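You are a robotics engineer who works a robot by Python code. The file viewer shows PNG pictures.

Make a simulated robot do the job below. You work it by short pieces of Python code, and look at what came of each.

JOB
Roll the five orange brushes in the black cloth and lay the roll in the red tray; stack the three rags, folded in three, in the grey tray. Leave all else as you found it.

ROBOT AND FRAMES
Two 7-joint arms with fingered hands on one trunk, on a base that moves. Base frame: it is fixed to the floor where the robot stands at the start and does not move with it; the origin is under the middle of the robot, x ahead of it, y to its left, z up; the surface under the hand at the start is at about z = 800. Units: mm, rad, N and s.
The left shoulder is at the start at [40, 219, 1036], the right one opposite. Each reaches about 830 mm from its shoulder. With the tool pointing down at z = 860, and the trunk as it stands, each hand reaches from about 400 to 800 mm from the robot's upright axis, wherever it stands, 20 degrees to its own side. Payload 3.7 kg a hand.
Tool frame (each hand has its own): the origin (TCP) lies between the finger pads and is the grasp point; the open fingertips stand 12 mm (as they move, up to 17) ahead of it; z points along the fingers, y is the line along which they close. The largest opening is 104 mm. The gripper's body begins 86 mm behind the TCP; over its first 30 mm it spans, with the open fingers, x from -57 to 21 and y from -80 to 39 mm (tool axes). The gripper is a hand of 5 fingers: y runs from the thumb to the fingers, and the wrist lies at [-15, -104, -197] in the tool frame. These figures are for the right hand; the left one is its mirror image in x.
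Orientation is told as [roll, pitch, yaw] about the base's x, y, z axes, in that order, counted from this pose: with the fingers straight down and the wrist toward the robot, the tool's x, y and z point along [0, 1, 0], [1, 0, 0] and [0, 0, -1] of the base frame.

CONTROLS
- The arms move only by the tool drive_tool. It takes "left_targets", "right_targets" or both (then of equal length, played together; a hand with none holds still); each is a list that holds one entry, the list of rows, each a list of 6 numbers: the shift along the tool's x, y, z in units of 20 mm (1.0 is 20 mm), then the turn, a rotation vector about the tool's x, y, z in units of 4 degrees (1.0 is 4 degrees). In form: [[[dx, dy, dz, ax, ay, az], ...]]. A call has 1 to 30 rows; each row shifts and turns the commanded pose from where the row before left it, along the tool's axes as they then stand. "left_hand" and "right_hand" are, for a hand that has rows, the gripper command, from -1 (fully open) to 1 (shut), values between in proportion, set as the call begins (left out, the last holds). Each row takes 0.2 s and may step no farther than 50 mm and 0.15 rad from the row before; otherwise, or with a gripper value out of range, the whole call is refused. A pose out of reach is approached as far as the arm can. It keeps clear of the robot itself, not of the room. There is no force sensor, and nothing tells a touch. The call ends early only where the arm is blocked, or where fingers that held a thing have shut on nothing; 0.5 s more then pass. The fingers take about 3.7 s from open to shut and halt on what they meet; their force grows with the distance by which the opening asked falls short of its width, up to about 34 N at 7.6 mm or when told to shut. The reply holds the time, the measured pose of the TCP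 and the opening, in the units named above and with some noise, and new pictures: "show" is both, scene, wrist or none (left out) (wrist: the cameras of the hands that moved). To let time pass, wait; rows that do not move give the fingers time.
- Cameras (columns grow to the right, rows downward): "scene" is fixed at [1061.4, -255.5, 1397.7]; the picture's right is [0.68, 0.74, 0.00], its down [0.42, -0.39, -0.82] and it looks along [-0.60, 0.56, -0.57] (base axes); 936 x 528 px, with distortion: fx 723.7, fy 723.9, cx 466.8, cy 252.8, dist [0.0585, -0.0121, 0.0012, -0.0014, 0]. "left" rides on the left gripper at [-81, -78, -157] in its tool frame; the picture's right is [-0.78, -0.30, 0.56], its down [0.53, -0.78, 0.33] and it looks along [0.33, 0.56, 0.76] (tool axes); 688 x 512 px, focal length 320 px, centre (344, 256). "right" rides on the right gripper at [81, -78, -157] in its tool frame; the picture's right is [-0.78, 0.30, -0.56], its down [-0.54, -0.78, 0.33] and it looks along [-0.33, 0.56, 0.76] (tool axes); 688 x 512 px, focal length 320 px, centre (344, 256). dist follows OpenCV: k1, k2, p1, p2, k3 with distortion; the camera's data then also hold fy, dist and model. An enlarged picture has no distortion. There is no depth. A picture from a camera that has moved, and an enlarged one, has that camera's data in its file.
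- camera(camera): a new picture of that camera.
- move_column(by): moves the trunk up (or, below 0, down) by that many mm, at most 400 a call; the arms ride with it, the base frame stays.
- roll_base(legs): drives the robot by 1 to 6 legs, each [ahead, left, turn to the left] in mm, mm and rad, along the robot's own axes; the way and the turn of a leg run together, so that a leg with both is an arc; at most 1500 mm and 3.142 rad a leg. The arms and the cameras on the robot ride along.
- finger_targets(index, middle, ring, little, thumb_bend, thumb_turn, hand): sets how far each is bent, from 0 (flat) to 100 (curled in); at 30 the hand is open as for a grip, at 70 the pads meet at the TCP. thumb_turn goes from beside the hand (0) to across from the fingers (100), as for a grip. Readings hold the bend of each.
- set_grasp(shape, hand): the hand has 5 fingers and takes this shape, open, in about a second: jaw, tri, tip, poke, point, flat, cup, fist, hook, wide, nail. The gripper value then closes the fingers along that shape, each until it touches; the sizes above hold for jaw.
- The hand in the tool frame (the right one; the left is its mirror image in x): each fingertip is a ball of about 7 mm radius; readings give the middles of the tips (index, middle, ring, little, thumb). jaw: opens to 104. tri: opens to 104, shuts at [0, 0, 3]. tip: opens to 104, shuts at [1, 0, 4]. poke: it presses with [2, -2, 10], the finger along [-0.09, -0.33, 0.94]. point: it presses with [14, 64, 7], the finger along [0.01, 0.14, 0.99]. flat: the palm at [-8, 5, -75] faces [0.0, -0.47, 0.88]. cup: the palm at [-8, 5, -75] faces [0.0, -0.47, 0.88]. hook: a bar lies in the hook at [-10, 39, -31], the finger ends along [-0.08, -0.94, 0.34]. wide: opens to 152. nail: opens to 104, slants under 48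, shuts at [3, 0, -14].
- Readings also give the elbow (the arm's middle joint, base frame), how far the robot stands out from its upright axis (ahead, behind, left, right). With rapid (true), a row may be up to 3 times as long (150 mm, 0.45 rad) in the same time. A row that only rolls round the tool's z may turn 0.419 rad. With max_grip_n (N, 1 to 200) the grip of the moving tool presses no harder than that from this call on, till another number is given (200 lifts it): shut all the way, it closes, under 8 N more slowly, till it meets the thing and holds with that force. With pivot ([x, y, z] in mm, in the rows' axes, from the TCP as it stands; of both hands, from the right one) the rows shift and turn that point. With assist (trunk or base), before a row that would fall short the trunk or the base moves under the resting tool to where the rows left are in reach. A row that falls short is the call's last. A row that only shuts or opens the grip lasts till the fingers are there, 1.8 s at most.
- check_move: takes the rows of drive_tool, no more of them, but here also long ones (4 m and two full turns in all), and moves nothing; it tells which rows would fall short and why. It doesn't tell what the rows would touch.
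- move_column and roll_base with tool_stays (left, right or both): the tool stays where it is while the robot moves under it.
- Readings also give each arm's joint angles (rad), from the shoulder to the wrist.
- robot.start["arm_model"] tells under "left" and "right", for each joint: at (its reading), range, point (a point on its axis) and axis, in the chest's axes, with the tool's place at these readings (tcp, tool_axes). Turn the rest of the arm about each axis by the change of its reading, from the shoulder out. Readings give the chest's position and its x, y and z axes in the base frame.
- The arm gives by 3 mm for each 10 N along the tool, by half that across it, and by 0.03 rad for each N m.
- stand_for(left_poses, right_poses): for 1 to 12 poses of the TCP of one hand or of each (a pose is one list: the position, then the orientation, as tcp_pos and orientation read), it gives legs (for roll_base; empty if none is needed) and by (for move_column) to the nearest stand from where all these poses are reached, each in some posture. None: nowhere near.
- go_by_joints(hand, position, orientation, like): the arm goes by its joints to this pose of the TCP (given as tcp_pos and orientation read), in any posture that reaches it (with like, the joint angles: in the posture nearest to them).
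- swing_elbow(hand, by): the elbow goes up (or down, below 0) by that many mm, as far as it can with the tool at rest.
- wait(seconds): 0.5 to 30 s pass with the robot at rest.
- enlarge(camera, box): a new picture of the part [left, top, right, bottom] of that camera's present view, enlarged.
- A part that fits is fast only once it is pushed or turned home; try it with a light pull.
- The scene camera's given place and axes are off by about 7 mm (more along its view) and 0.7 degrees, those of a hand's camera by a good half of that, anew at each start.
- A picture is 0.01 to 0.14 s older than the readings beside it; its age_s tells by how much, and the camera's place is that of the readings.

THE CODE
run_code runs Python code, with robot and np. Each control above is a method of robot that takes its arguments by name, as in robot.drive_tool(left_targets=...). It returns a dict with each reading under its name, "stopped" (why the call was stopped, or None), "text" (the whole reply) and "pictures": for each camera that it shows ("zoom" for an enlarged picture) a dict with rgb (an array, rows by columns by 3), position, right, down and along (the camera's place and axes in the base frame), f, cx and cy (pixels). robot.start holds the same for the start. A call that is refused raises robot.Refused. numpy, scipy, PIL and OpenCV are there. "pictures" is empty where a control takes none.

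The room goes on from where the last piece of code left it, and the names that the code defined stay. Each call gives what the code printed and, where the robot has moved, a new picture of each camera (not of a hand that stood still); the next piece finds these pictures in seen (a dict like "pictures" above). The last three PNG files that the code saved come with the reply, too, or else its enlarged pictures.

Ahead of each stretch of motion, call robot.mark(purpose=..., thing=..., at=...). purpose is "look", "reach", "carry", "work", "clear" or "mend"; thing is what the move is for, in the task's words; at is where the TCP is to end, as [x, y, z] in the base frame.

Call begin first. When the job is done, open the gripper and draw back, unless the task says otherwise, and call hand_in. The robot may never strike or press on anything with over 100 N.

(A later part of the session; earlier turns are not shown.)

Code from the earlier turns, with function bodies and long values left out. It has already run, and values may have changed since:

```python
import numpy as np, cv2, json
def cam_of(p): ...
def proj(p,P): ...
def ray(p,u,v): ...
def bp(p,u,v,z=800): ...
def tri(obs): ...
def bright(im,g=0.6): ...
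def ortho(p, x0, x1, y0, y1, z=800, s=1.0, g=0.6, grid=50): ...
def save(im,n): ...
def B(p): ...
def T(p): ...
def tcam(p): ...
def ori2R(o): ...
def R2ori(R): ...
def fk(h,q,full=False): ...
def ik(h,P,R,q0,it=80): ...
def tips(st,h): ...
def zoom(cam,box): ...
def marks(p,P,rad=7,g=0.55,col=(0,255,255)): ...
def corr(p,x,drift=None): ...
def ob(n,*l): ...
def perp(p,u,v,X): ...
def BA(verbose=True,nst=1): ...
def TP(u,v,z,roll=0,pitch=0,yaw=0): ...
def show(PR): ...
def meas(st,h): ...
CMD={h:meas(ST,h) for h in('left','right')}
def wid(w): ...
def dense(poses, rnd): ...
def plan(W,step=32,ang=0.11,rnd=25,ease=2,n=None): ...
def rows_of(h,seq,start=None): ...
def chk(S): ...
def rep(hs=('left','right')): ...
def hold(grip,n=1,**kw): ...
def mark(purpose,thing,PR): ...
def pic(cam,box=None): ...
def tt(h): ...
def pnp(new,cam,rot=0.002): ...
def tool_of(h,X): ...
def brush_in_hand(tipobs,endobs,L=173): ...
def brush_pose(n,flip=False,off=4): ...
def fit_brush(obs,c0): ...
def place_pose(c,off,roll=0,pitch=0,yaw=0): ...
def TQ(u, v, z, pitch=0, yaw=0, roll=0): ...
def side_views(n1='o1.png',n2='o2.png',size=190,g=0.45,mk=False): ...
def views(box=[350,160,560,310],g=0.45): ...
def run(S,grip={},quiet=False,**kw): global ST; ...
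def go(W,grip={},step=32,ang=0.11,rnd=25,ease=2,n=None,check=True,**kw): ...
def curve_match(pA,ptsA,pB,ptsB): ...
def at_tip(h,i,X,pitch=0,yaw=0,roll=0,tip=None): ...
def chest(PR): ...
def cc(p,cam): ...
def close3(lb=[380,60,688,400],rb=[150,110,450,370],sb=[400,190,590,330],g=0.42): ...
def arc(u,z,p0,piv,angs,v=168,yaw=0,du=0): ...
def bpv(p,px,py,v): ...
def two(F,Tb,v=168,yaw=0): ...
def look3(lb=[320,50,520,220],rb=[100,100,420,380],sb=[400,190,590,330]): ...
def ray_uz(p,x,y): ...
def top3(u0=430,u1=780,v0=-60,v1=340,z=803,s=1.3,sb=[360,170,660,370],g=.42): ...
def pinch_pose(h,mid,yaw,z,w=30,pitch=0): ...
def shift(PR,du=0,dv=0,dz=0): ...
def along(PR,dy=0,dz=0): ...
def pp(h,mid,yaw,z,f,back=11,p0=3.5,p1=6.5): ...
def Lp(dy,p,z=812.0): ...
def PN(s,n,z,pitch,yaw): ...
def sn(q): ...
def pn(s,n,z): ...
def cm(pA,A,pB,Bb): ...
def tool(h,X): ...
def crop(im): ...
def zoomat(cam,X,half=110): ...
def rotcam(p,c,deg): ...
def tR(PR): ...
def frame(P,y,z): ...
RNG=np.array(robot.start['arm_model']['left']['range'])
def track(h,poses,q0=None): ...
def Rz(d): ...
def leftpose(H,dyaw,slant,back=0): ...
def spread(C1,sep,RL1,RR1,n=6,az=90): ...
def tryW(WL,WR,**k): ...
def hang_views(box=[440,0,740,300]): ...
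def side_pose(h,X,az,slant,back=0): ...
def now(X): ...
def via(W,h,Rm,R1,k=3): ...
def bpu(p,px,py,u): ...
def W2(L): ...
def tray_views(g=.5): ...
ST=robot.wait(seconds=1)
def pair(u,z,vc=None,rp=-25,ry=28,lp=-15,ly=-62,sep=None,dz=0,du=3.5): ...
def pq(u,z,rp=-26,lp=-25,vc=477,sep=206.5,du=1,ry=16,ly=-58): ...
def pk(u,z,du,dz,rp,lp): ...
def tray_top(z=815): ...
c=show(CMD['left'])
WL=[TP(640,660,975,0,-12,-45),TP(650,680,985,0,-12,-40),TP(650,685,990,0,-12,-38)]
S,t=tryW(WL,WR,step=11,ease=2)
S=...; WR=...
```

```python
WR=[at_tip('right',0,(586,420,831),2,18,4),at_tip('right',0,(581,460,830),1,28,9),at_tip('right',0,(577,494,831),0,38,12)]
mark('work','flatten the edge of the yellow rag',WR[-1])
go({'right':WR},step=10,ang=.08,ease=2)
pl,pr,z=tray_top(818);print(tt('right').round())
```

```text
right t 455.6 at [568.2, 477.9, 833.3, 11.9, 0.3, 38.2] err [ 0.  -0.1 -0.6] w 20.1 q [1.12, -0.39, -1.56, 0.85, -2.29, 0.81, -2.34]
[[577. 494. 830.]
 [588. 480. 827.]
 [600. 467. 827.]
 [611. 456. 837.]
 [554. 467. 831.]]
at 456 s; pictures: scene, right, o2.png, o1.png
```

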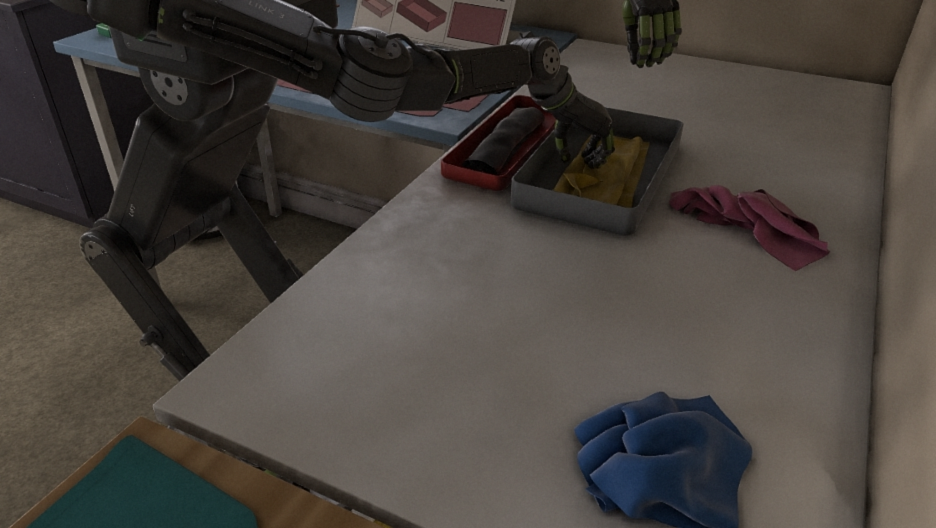

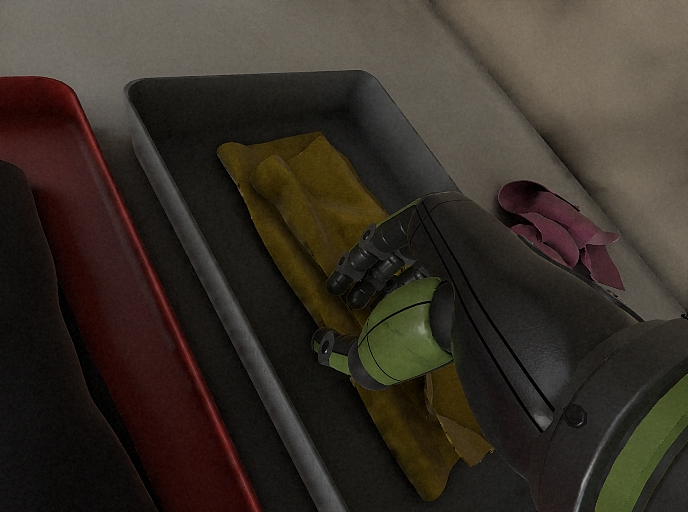

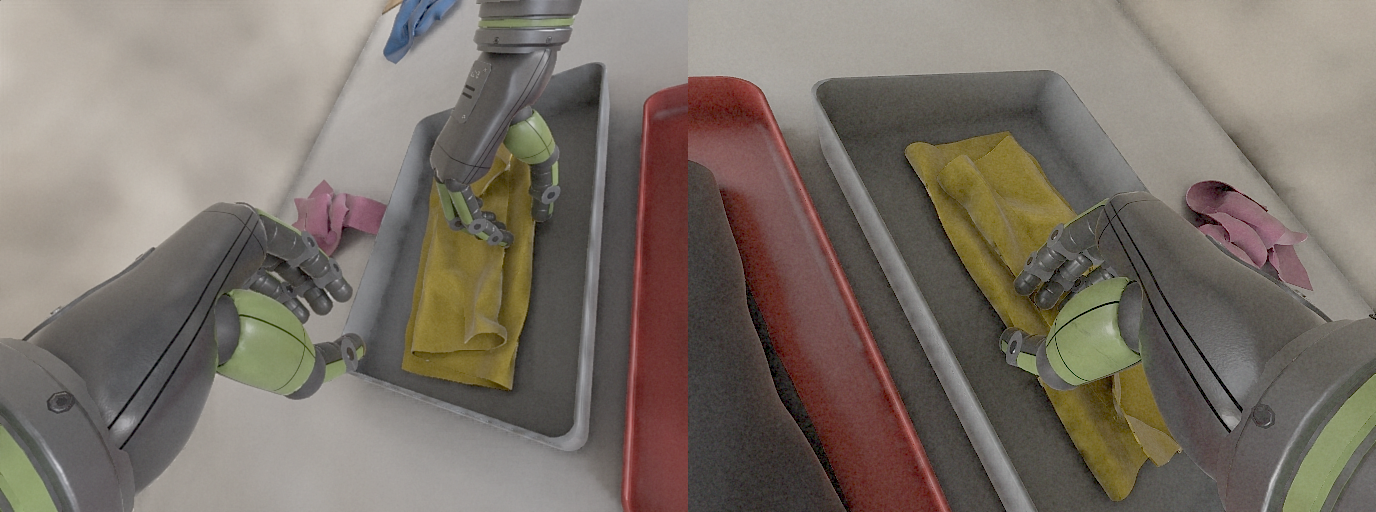

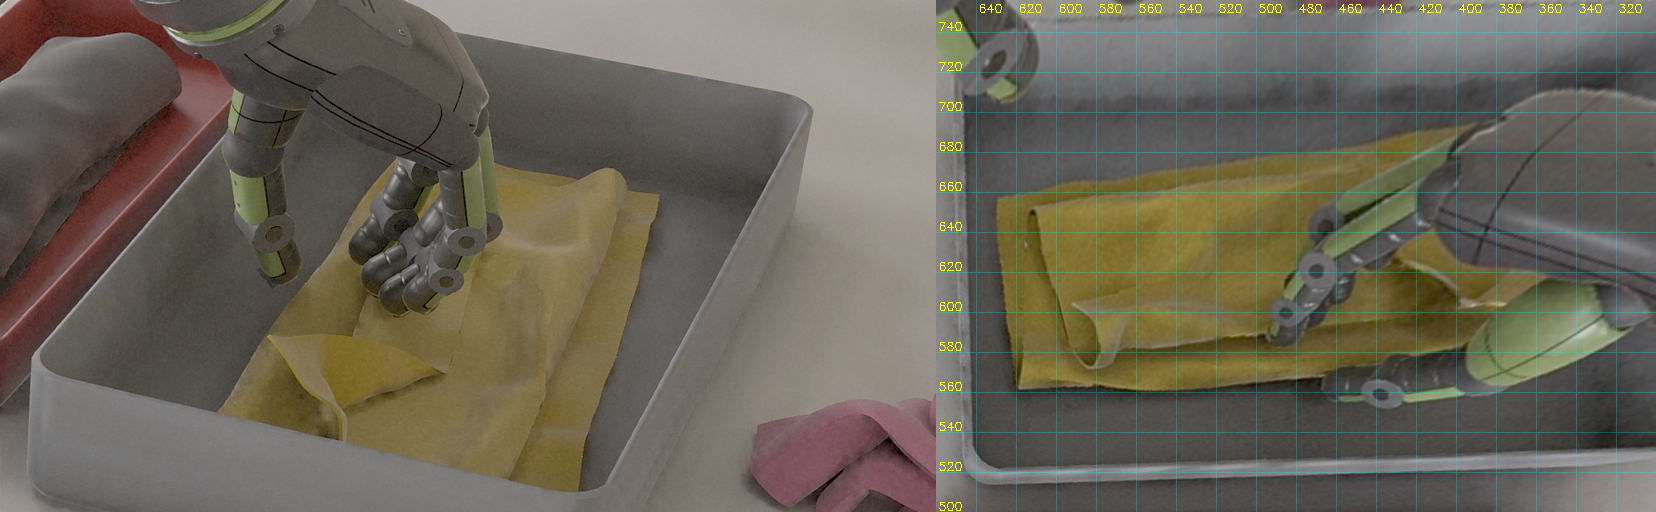

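```python
def fm(u,v,z,yaw=24): return at_tip('right',1,(u,v,z),7,yaw,2)
S=plan({'right':[fm(604,466,833),fm(618,460,830),fm(618,460,819.5)]},step=12,ang=.08,rnd=6,ease=1)
print(chk(plan({'right':[fm(618,460,830),fm(618,460,819.5),fm(572,460,820)]}))['text'].split('\n')[0][:200])
mark('work','flatten the edge of the yellow rag',fm(572,460,820))
run(S);print(tt('right').round(1))
pl,pr,z=tray_top(818)
```

```text
right hand would fall short: row 1, 2, 3, 4 (row 1: joint 2 at its end (1 is at the shoulder); short by 3.0 mm and 0.035 rad; no clear posture reaches the last pose from here; it does with the base 71
STOPPED None ['right hand out of reach, approached as far as the arm can: row 2 (row 2: joint 2 at its end (1 is at the shoulder); short by 5.0 mm and 0.07 rad)']
right t 456.1 at [567.8, 478.0, 833.5, 11.9, 0.2, 38.2] err [-31.1  14.3   7.3] w 20.1 q [1.12, -0.39, -1.56, 0.85, -2.29, 0.81, -2.34]
Traceback (most recent call last):
  File "code182", line 5, in <module>
    run(S);print(tt('right').round(1))
    ~~~^^^
  File "code55", line 13, in run
    raise RuntimeError('stopped')
RuntimeError: stopped
at 456 s; pictures: scene
```

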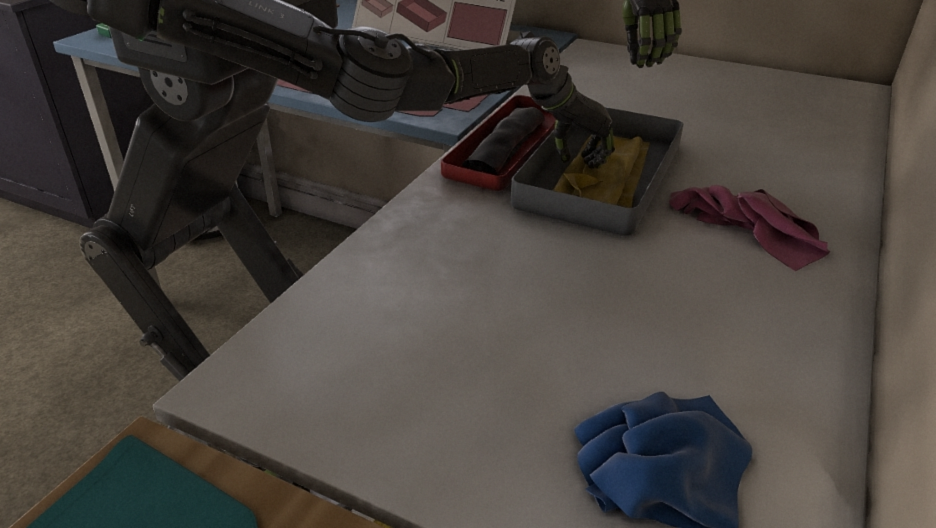

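```python
def fl(u,v,z,yaw=4,pitch=7): return at_tip('left',1,(u,v,z),pitch,yaw,0)
WR=[TP(572,462,872,12,-2,40),TP(590,380,930,8,-8,42),TP(620,200,965,0,-15,45),TP(620,198,965,0,-15,45)]
WL=[TP(618,622,955,0,-11,-48),TP(612,590,935,0,-6,-35),fl(615,505,865,0,5),fl(615,495,834)]
mark('reach','edge of the yellow rag',fl(615,495,820))
go({'left':WL,'right':WR},step=28,ang=.1,rnd=20)
pl,pr,z=tray_top(818);print(tt('left').round(1))
```

```text
left hand would fall short: row 13, 14, 15 (row 13: joint 5, 7 at its end (1 is at the shoulder); short by 3.0 mm and 0.017 rad; another posture of the arm reaches the last pose; with assist the robot looks for a place from which the rows are in reach)
left fingertips at the last pose, as now bent (base frame): [[415.0, 661.0, 834.0], [408.0, 677.0, 833.0], [403.0, 693.0, 837.0], [399.0, 707.0, 849.0], [381.0, 653.0, 839.0]]
right fingertips at the last pose, as now bent (base frame): [[516.0, 416.0, 966.0], [531.0, 408.0, 966.0], [547.0, 401.0, 970.0], [559.0, 394.0, 982.0], [507.0, 382.0, 95
Traceback (most recent call last):
  File "code183", line 5, in <module>
    go({'left':WL,'right':WR},step=28,ang=.1,rnd=20)
    ~~^^^^^^^^^^^^^^^^^^^^^^^^^^^^^^^^^^^^^^^^^^^^^^
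  File "code55", line 20, in go
    if not t.startswith('every row'): print(t[:600]);raise RuntimeError('not in reach')
                                                     ^^^^^^^^^^^^^^^^^^^^^^^^^^^^^^^^^^
RuntimeError: not in reach
at 456 s; pictures: scene
```

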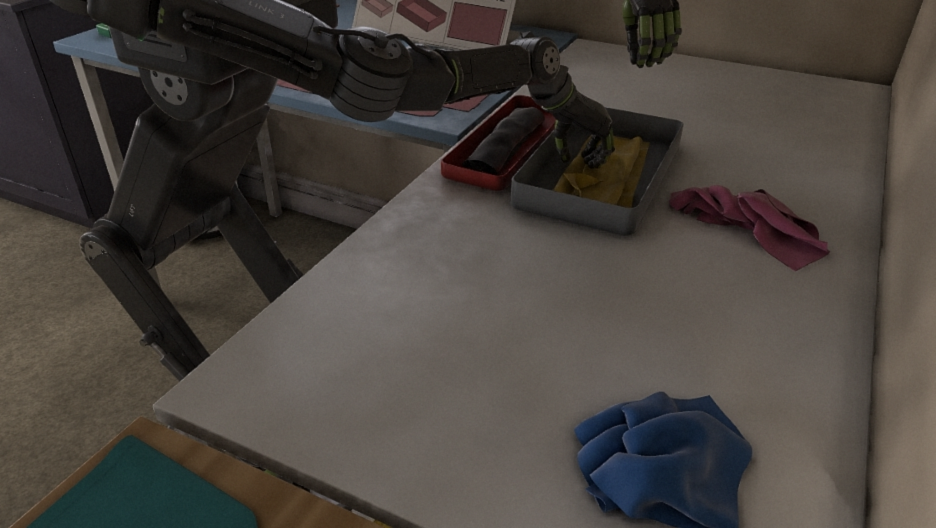

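```python
s=pic('scene');save(bright(s['rgb'],.6),'o0.png')
pl,pr,zz=tray_top()
print(show(CMD['left']),show(CMD['right']))
```

```text
[620.0, 625.0, 960.0, 0.0, -12.0, -50.0] [567.8, 478.0, 833.5, 11.9, 0.2, 38.2]
at 456 s; pictures: o0.png, o2.png, o1.png
```

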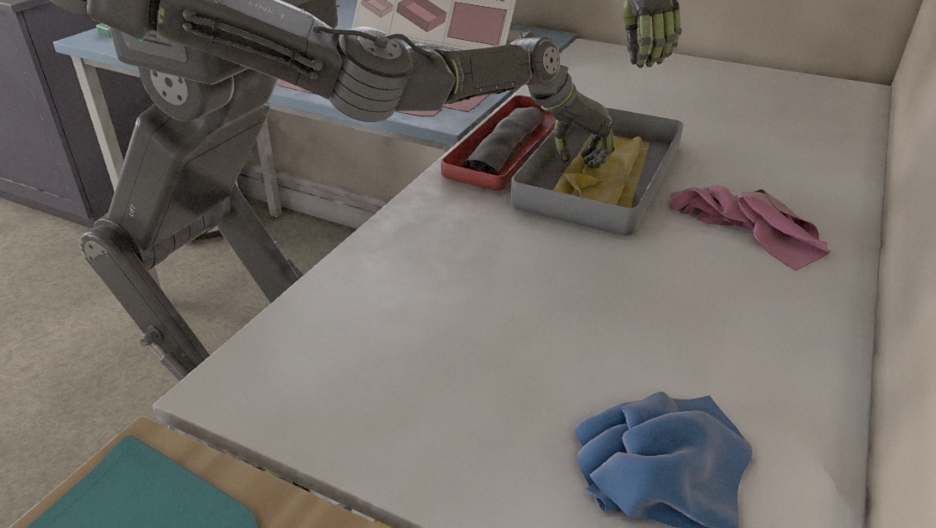

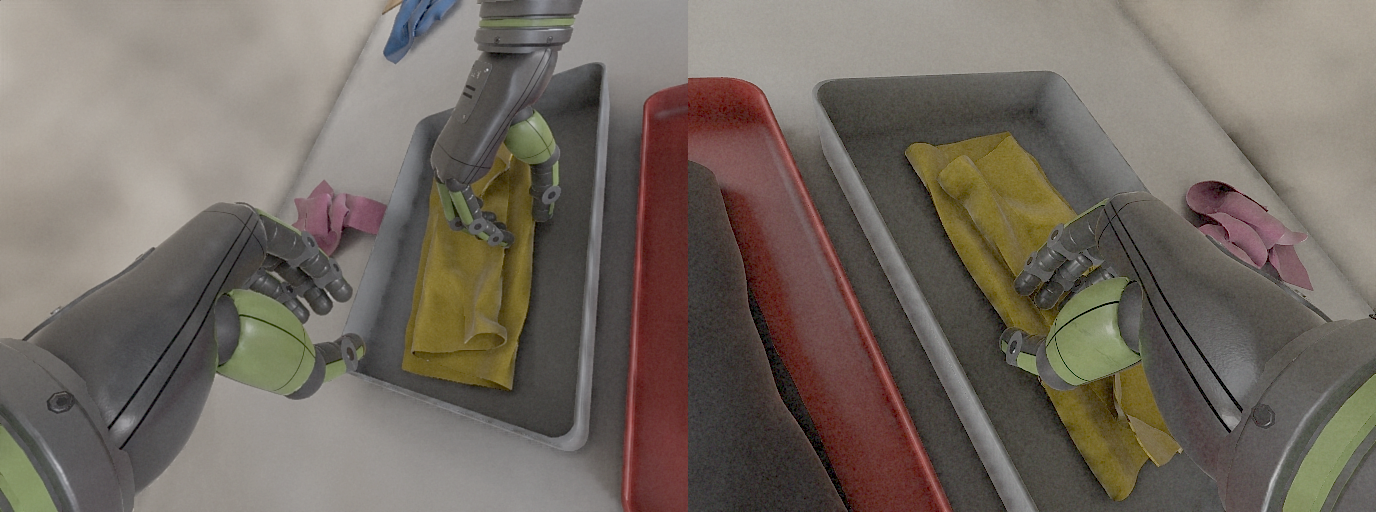

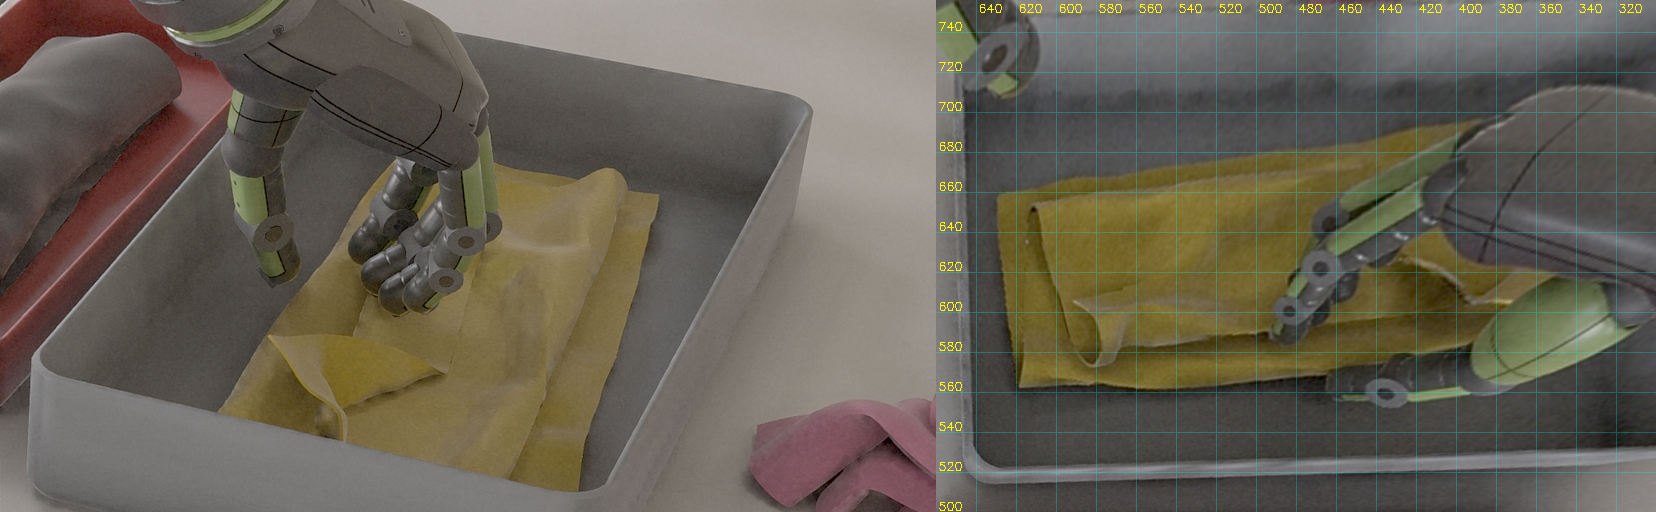

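```python
WRr=[TP(572,462,872,12,-2,40),TP(590,380,930,8,-8,42),TP(620,200,965,0,-15,45)]
for yaw in (-10,-20,-30,-40):
  for pitch in (7,0,-8):
    W=[fl(625,560,930,(yaw-50)/2,-5),fl(617,500,870,yaw,pitch),fl(615,495,819.5,yaw,pitch),fl(572,495,819.5,yaw,pitch)]
    S=plan({'left':W})
    q,w,mg=track('left',S['left'])
    print(yaw,pitch,q.round(2),round(w,2),round(mg,2))
print(RNG)
print(np.array(ST['left_fingertips']).round(1), ST['left_opening'] if 'left_opening' in ST else [k for k in ST])
```

```text
-10 7 [ 1.79  1.09 -2.54  1.62 -1.08  0.25  2.97] 0.28 0.03
-10 0 [ 1.76  1.17 -2.54  1.69 -1.16  0.09  2.97] 0.28 0.03
-10 -8 [ 1.75  1.2  -2.53  2.04  0.   -0.57  1.75] 0.25 0.03
-20 7 [ 1.83  1.1  -2.54  1.68 -1.22  0.29  2.97] 0.19 0.03
-20 0 [ 1.8   1.19 -2.54  1.74 -1.3   0.15  2.97] 0.19 0.03
-20 -8 [ 1.73  1.26 -2.49  1.98  0.05 -0.35  1.53] 0.14 0.03
-30 7 [ 1.85  1.11 -2.54  1.74 -1.35  0.32  2.97] 0.1 0.03
-30 0 [ 1.83  1.19 -2.54  1.79 -1.43  0.19  2.97] 0.09 0.03
code4:29: RuntimeWarning: divide by zero encountered in scalar divide
  dq*=min(1,0.3/np.abs(dq).max())
-30 -8 [ 1.78  1.26 -2.54  1.83 -1.5   0.02  2.97] 0.07 0.03
-40 7 [ 1.87  1.11 -2.54  1.79 -1.47  0.34  2.97] 0.01 0.03
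-40 0 [ 1.7   1.24 -2.34  1.82 -1.52  0.3   2.89] 0.0 0.11
-40 -8 [ 1.57  1.31 -2.25  1.81 -1.16  0.16  2.46] 0.0 0.31
[[-1.15192  2.96706]
 [-0.40143  2.56563]
 [-2.56563  2.56563]
 [ 0.03491  2.51327]
 [-2.86234  2.86234]
 [-2.00713  2.00713]
 [-3.00197  3.00197]]
[[ -5.7  16.9   4.4]
 [ 10.7  16.5   4.8]
 [ 27.7  18.5   0.3]
 [ 42.   19.  -11.6]
 [ -0.4 -18.2   3.2]] ['stopped', 'text', 't', 'left_tcp_pos', 'left_orientation', 'left_width', 'left_shape', 'left_bend', 'left_fingertips', 'left_joint angles', 'left_elbow', 'right_tcp_pos', 'right_orientation', 'right_width', 'right_shape', 'right_bend', 'right_fingertips', 'right_joint angles', 'right_elbow', 'right hand out of reach, approached as far as the arm can', "right joints allow a turn about the tool's z of", 'trunk travel left (down, up)', 'robot x, y, heading', 'stands out', 'chest position', 'chest axes', 'pictures']
at 456 s; pictures: none, as the robot has not moved
```

```python
def world(h,q):
    A=np.array(ST['chest axes']).T;c=np.array(ST['chest position']);P,R=fk(h,q);return (A@P+c,A@R)
q0=np.array(ST['left_joint angles'])
tg=fl(618,505,900,0,3)
for seed in ([1.5,0.8,-1.9,2.0,0.6,-1.2,1.5],[1.6,1.1,-1.9,1.8,0.5,-0.8,1.5],[1.6,1.3,-1.9,1.6,0.5,-0.5,1.5]):
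    q1,e=ik('left',*chest(tg),seed);print(q1.round(2),e)
    print(track('left',plan({'left':[fl(615,495,819.5,4,7)]})['left'][-1:]+[fl(572,495,819.5,4,7)],q1))
q1,e=ik('left',*chest(tg),[1.6,1.1,-1.9,1.8,0.5,-0.8,1.5])
for f in np.linspace(0,1,9): print(show(world('left',q0+(q1-q0)*f)))
```

```text
[ 1.64  1.21 -1.95  1.96  0.94 -0.88  1.02] 0.0008770339653987135
(array([ 1.46440419,  1.16900513, -2.01686173,  1.98601791,  0.71633158,
       -0.86684424,  1.29415757]), np.float64(0.0007531199776084008), np.float64(0.5272520904896274))
[ 1.72  1.19 -2.05  1.95  0.95 -0.85  1.05] 0.0001716923031364766
(array([ 1.53960904,  1.15290531, -2.11083522,  1.98602503,  0.71333656,
       -0.84285816,  1.33077942]), np.float64(0.0007885538099251926), np.float64(0.45479477684423486))
[ 1.74  1.19 -2.08  1.95  0.95 -0.85  1.05] 2.1097236351655103e-05
(array([ 1.55653639,  1.14866872, -2.13224173,  1.98602705,  0.71243969,
       -0.83715957,  1.3396308 ]), np.float64(0.0007980189812103604), np.float64(0.43338827017886716))
[619.2, 625.0, 960.7, -0.2, -12.1, -50.0]
[662.2, 585.1, 985.9, 3.6, -23.0, -47.0]
[694.7, 557.0, 1008.2, 4.6, -31.3, -41.0]
[716.7, 539.7, 1020.6, 2.7, -36.0, -32.1]
[726.8, 529.9, 1018.5, -1.0, -36.1, -21.5]
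[722.9, 523.1, 1001.2, -4.0, -31.6, -11.9]
[701.8, 515.7, 971.8, -4.8, -23.0, -5.0]
[661.5, 505.8, 937.0, -3.2, -11.2, -1.2]
[601.8, 494.3, 905.7, -0.0, 3.0, -0.0]
at 456 s; pictures: none, as the robot has not moved
```

```python
mark('clear','yellow rag',WRr[-1])
go({'right':WRr})
mark('mend','yellow rag',tg)
ST=robot.go_by_joints(hand='left',position=tg[0].tolist(),orientation=R2ori(tg[1]).tolist(),like=[1.64,1.21,-1.95,1.96,0.94,-0.88,1.02])
print(ST['text'][:300])
CMD['left']=meas(ST,'left');print(show(CMD['left']),ST['left_joint angles'])
pl,pr,zz=tray_top()
```

```text
right t 459.1 at [618.7, 199.4, 966.0, -0.1, -15.3, 45.0] err [-1.3 -0.6  1. ] w 20.1 q [1.34, 0.58, -1.52, 1.9, -2.37, 0.81, -2.36]
t: 462.1
left_tcp_pos: [396.3, 670.7, 906.0]
left_orientation: [0.0, 0.049, 0.344]
left_width: 20.5
left_shape: jaw
left_bend: [62.0, 63.0, 62.0, 62.0, 62.0, 100.0]
left_fingertips: [[-5.7, 16.9, 4.4], [10.7, 16.5, 4.8], [27.7, 18.5, 0.3], [42.0, 19.0, -11.6], [-0.4, -18.2, 3.2]]
left_joint angles: 
[601.8, 494.7, 906.0, 0.0, 2.8, -0.3] [1.59, 1.22, -1.888, 1.958, 0.944, -0.897, 0.998]
at 462 s; pictures: scene, right, left, o2.png, o1.png
```

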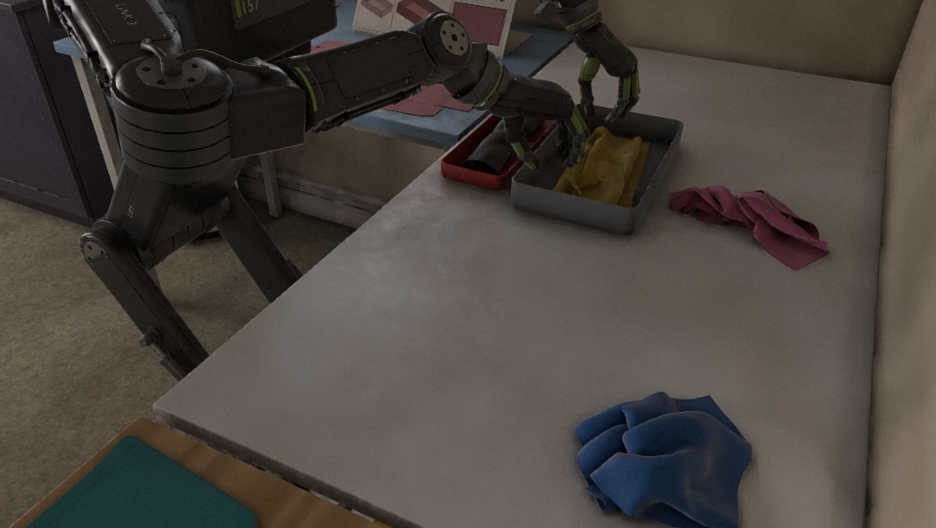

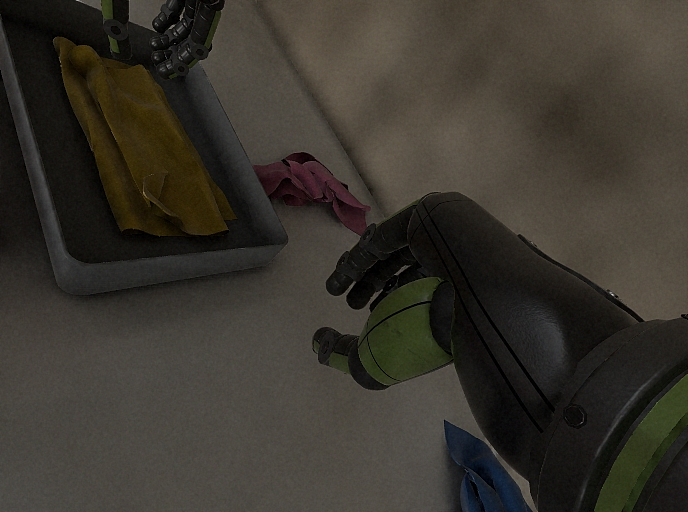

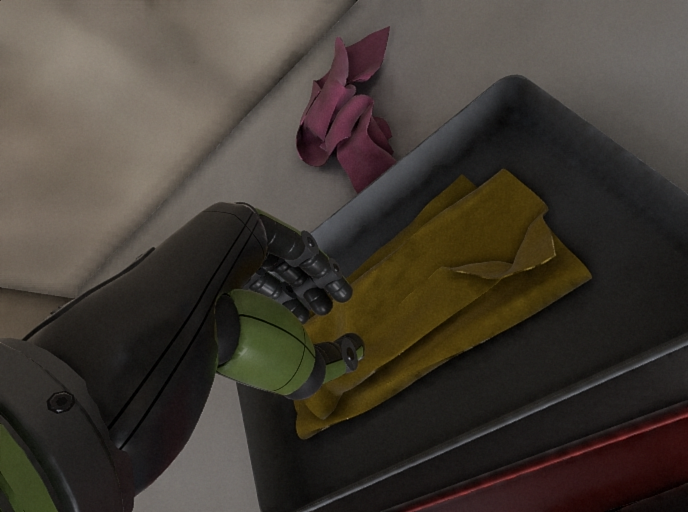

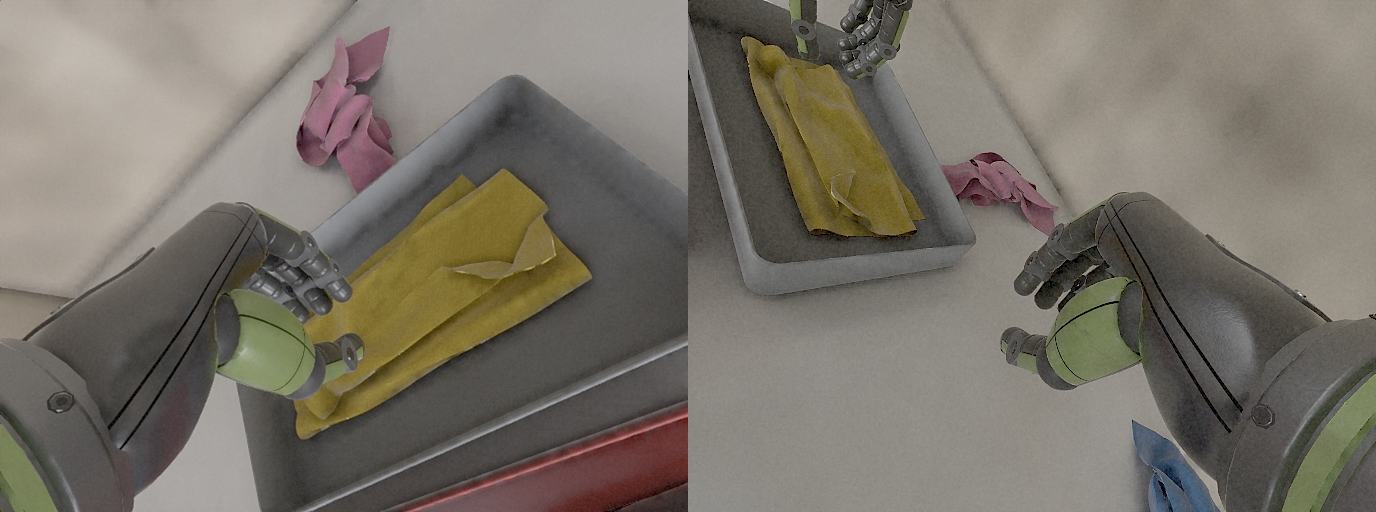

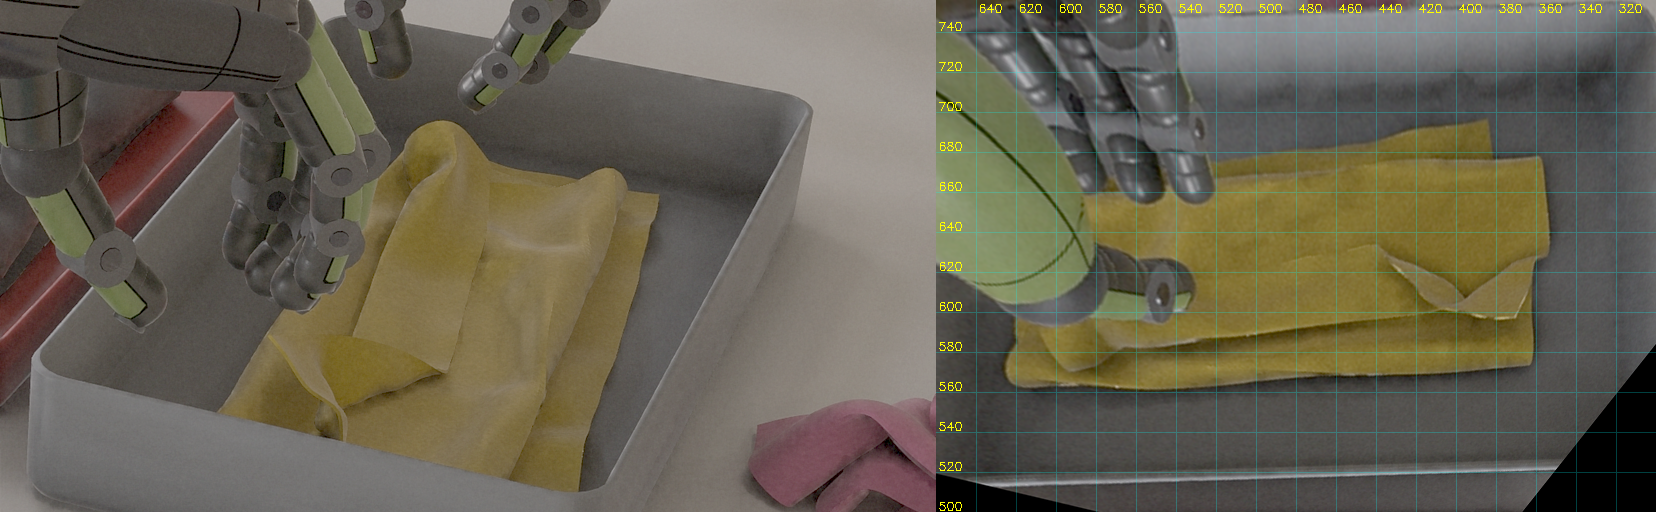

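```python
def flw(u,v,z,yaw=6,pitch=12): return at_tip('left',1,(u,v,z),pitch,yaw,0,tip=[10.7,13.5,4.6])
before=pl
mark('mend','yellow rag',flw(606,478,820.5))
go({'left':[flw(620,478,840),flw(620,478,820.5)]},{'left':14},rnd=8)
print(tt('left').round(1))
p1=pic('left');z1=pic('scene',[530,100,685,215])
go({'left':[flw(606,478,820.5)]},step=10)
print(tt('left').round(1))
p2=pic('left');z2=pic('scene',[530,100,685,215])
save(np.vstack([np.hstack([bright(z_['rgb'],.5)[:512],ortho(p_,500,756,300,660,z=815,s=2,g=.55,grid=20)]) for p_,z_ in ((p1,z1),(p2,z2))]),'o1.png')
```

```text
left t 463.5 at [608.0, 465.4, 827.7, -0.0, 12.4, 6.3] err [-1.  -0.6 -0.1] w 13.0 q [1.44, 1.0, -1.9, 1.75, 0.98, -0.93, 1.13]
[[620.8 460.1 820.4]
 [619.5 477.1 821.5]
 [619.2 495.  825.2]
 [621.9 509.1 836. ]
 [592.3 463.5 828.6]]
left t 464.6 at [595.2, 465.2, 827.7, 0.1, 12.3, 6.3] err [ 0.3 -0.9 -0.1] w 13.9 q [1.43, 1.02, -1.9, 1.81, 0.95, -0.94, 1.17]
[[608.1 459.9 820.4]
 [606.8 476.8 821.6]
 [606.4 494.8 825.3]
 [609.1 508.9 836.1]
 [579.5 463.3 828.6]]
at 465 s; pictures: scene, left, o1.png
```

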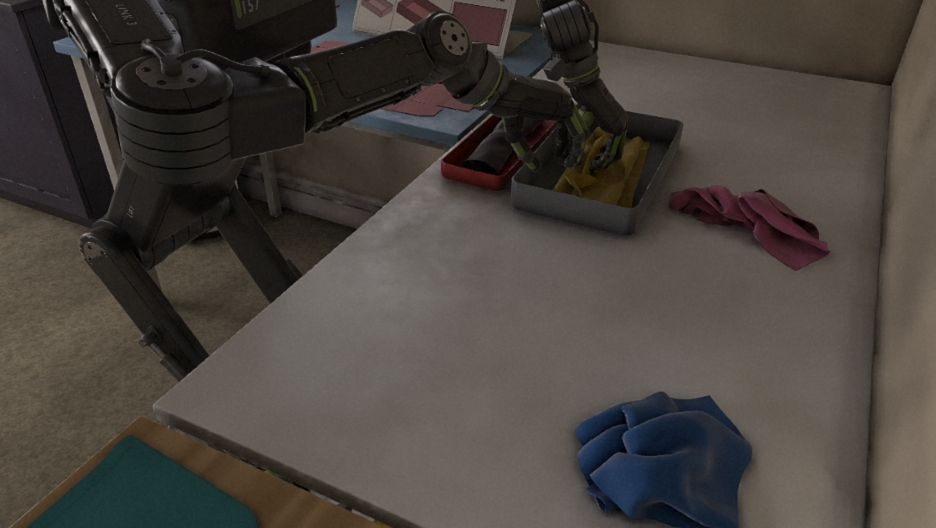

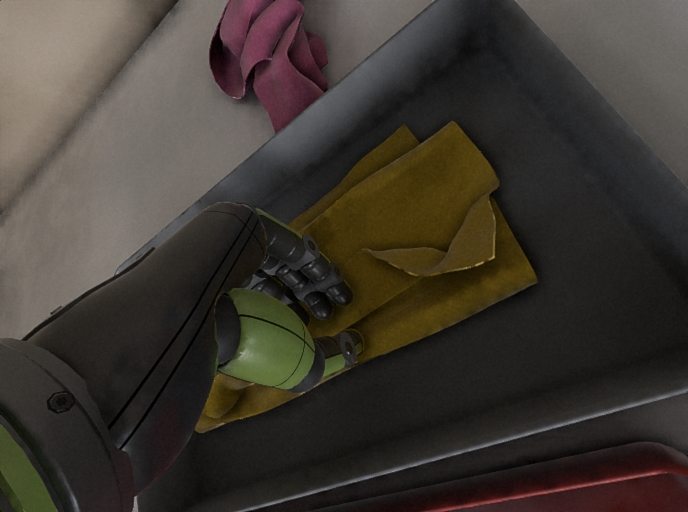

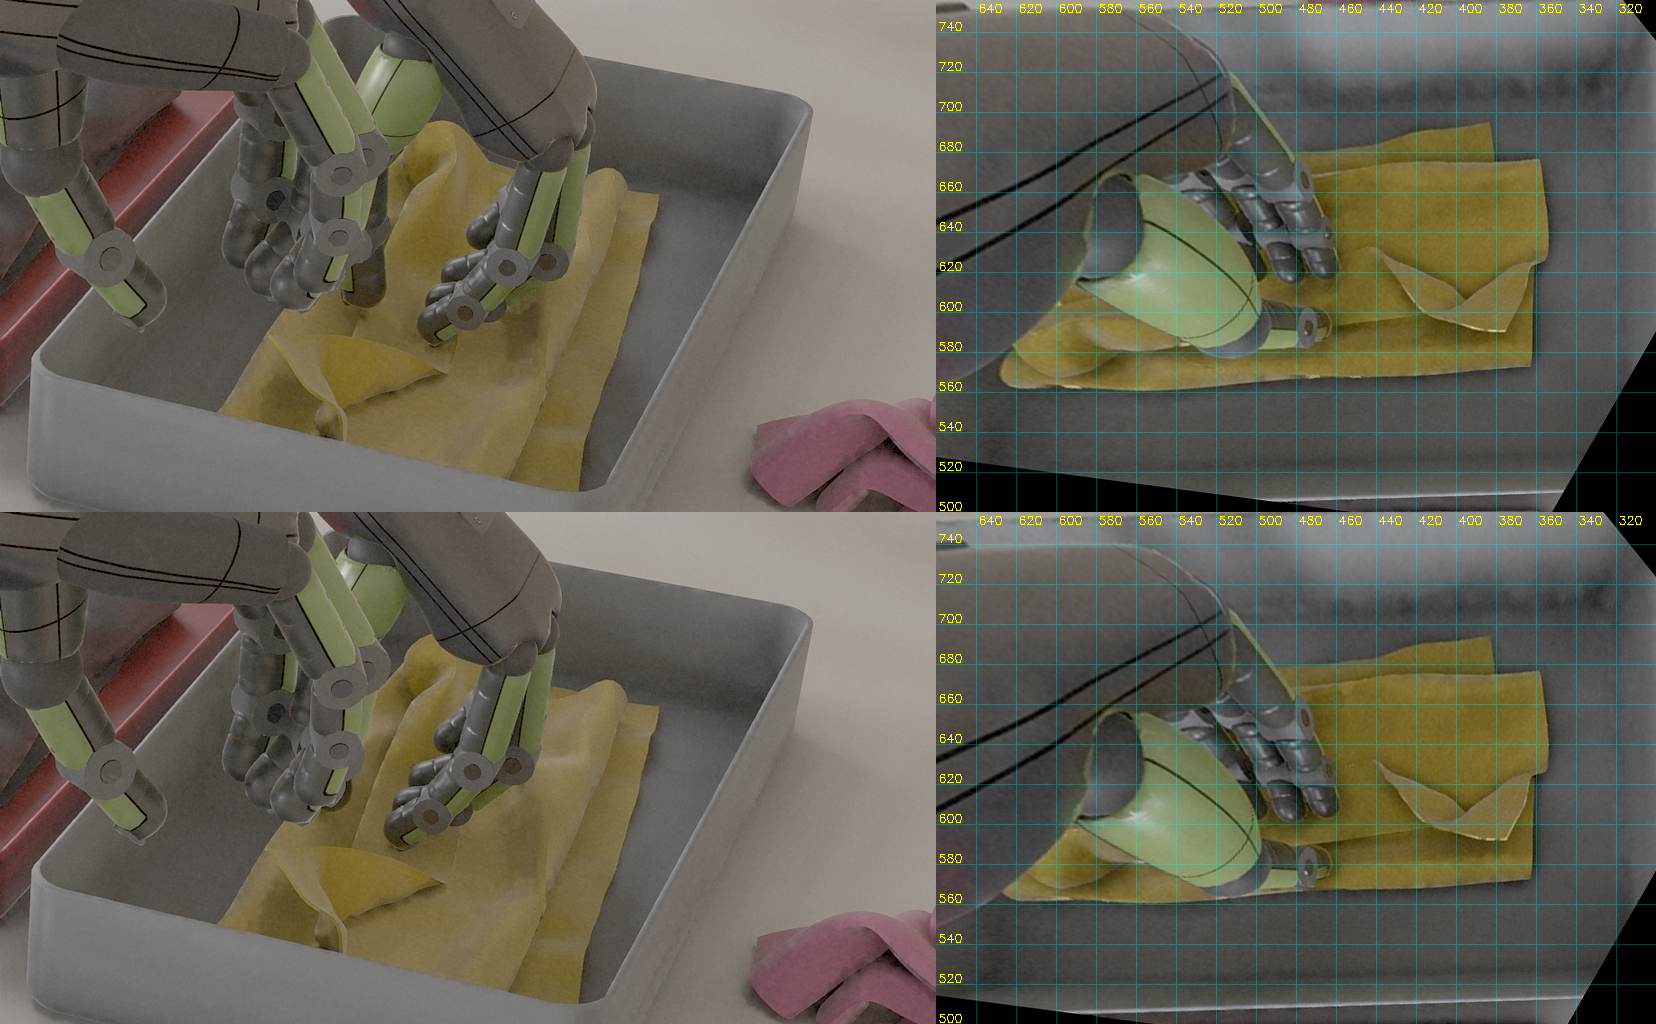

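```python
mark('mend','yellow rag',flw(607,478,817))
go({'left':[flw(613,478,826),flw(621,478,824),flw(621,478,817.3),flw(607,478,817.3)]},step=10,rnd=3)
print(tt('left').round(1))
p3=pic('left');z3=pic('scene',[530,100,685,215])
def cmp(*L): save(np.vstack([np.hstack([bright(z_['rgb'],.5)[:512],ortho(p_,500,756,300,660,z=815,s=2,g=.55,grid=20)]) for p_,z_ in L]),'o1.png')
cmp((p2,z2),(p3,z3))
```

```text
left t 466.2 at [595.9, 465.6, 824.6, 0.1, 12.3, 6.3] err [-0.1 -0.5 -0. ] w 13.9 q [1.42, 1.02, -1.89, 1.8, 0.94, -0.94, 1.16]
[[608.8 460.3 817.3]
 [607.4 477.2 818.5]
 [607.1 495.2 822.2]
 [609.8 509.2 833. ]
 [580.2 463.7 825.5]]
at 466 s; pictures: scene, left, o1.png
```

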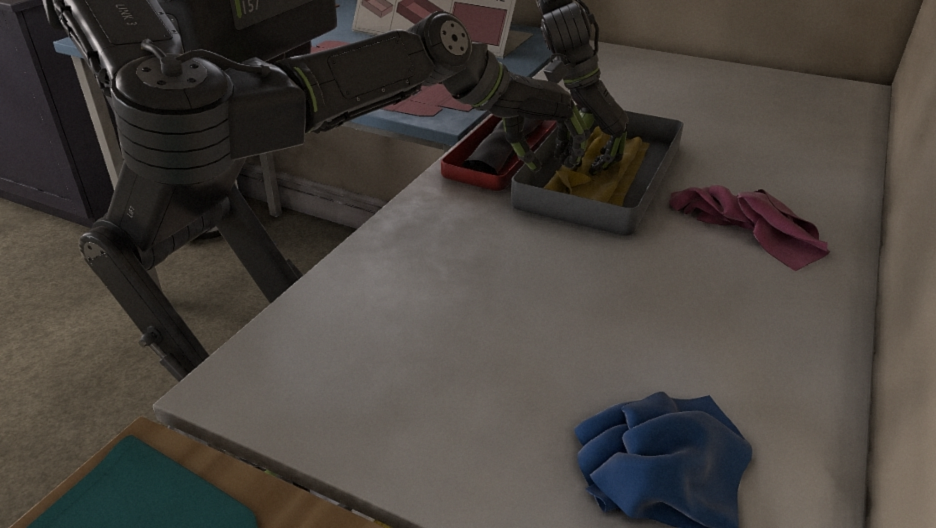

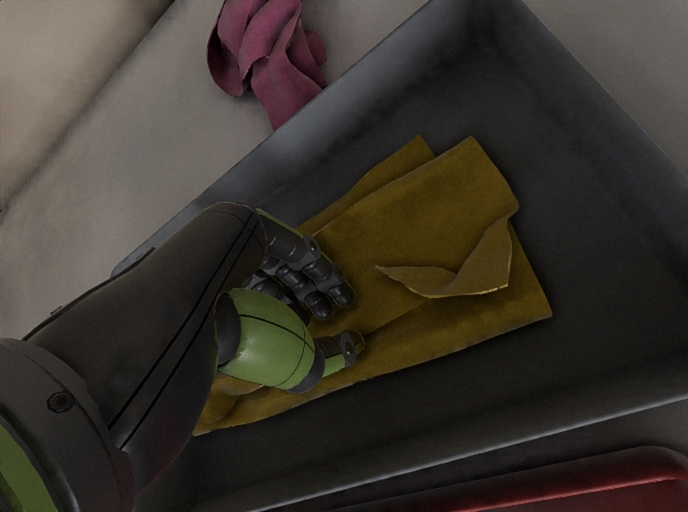

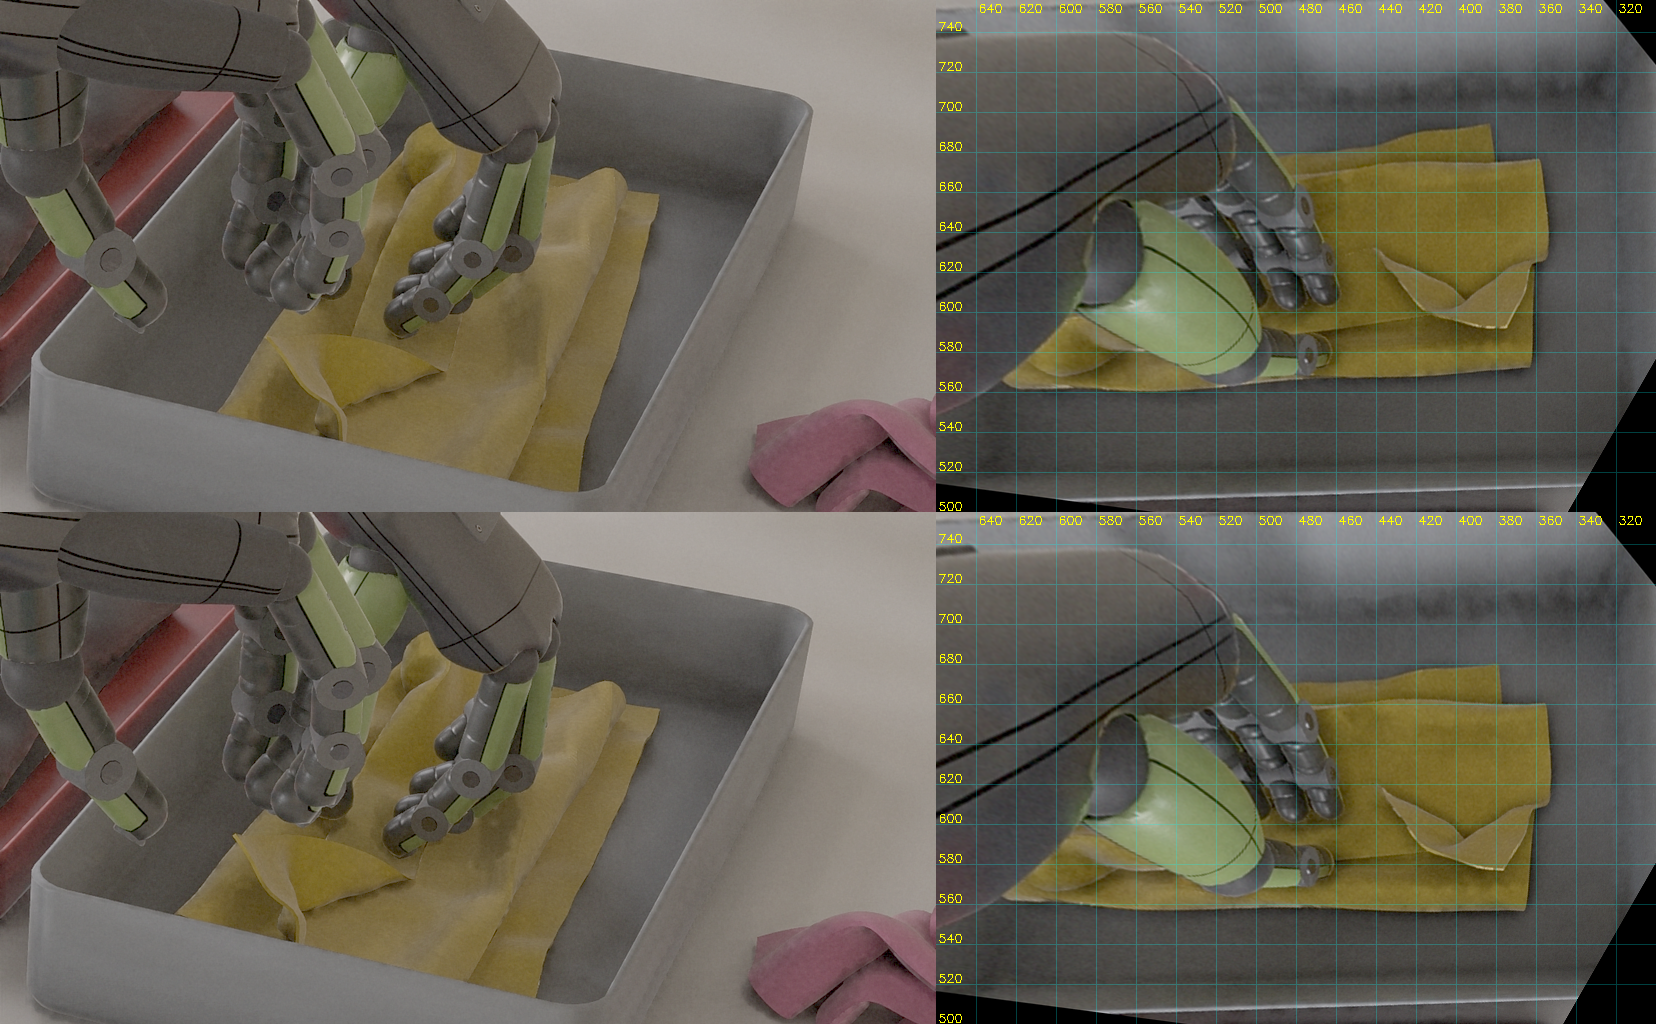

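```python
pr=pic('right')
zr=zoomat('right',np.array([600,480,820.]),120)
zl=pic('left',[340,170,580,350])
zs=pic('scene',[535,118,655,208])
save(np.hstack([bright(zr['rgb'],.45),bright(zl['rgb'],.45)]),'o2.png');save(bright(zs['rgb'],.5),'o1.png')
print(zr['rgb'].shape,zl['rgb'].shape,zs['rgb'].shape)
print(tri([(p3,508,288),(z3,235,323)]),tri([(p3,376,266),(z3,412,366)]))
```

```text
(512, 688, 3) (512, 688, 3) (526, 936, 3)
(array([572.54901547, 376.75414855, 847.89246851]), [0.6, 0.6]) (array([618.74649248, 437.81337967, 812.81176183]), [0.9, 0.9])
at 466 s; pictures: o2.png, o1.png
```

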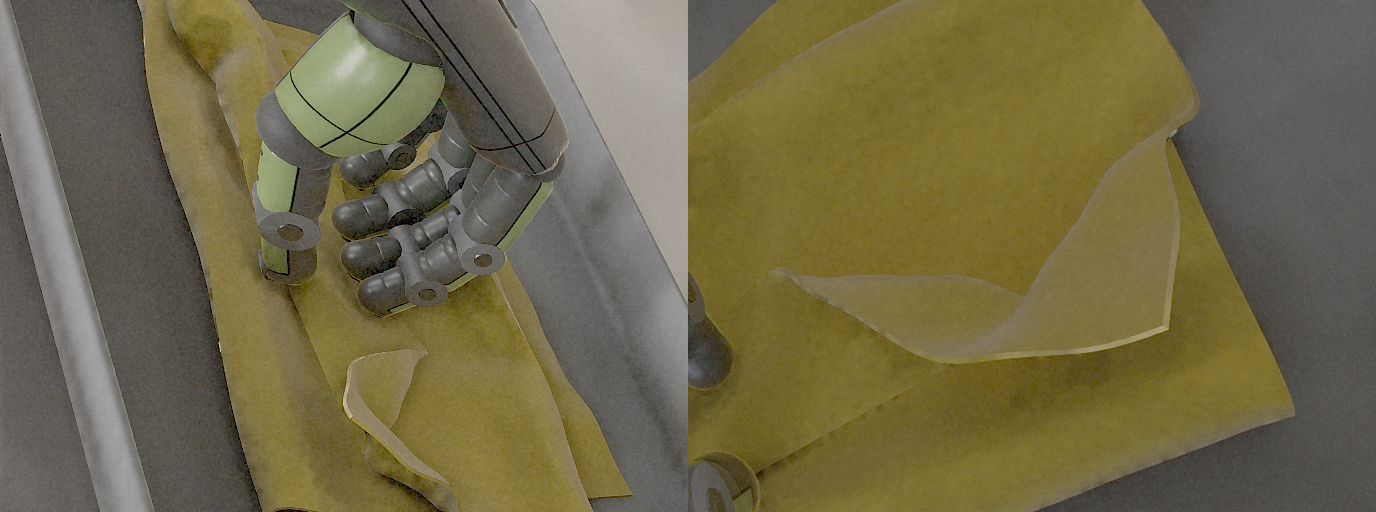

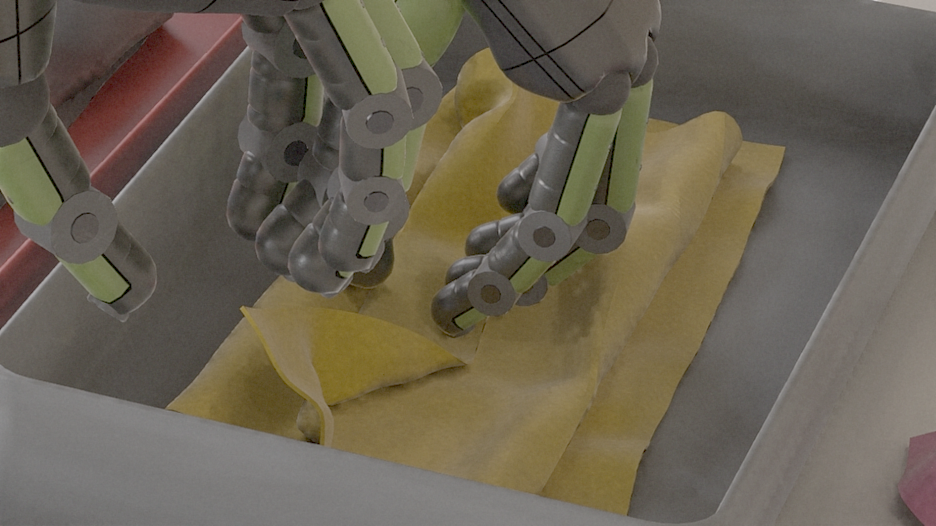

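```python
WL=[shift(CMD['left'],2,3,22),TP(592,530,875,0,4,-6),TP(585,590,885,0,-3,-18)]
WR=[TP(612,240,955,0,-12,40),TP(595,320,925,0,-8,32),TP(580,384,890,0,-3,24)]
print(tryW(WL,WR)[1])
mark('mend','yellow rag',WR[-1])
go({'left':WL,'right':WR},{'left':36,'right':36})
pl=pic('left');pr=pic('right')
zl=zoomat('left',np.array([600,585,820.]),100);zr=zoomat('right',np.array([590,400,830.]),100);zs=pic('scene',[535,108,665,206])
save(np.hstack([bright(zl['rgb'],.45),bright(zr['rgb'],.45)]),'o2.png');save(bright(zs['rgb'],.5),'o1.png')
```

```text
every row is in reach
left t 468.7 at [584.5, 589.9, 885.5, -0.0, -2.7, -18.0] err [-0.5 -0.1  0.5] w 35.3 q [1.52, 1.45, -1.9, 1.78, 1.44, -0.51, 0.06]
right t 468.7 at [579.8, 383.4, 890.2, -0.1, -3.3, 23.7] err [-0.2 -0.6  0.2] w 35.6 q [1.23, -0.16, -1.58, 1.38, -2.57, 1.28, -1.91]
at 469 s; pictures: scene, right, left, o2.png, o1.png
```

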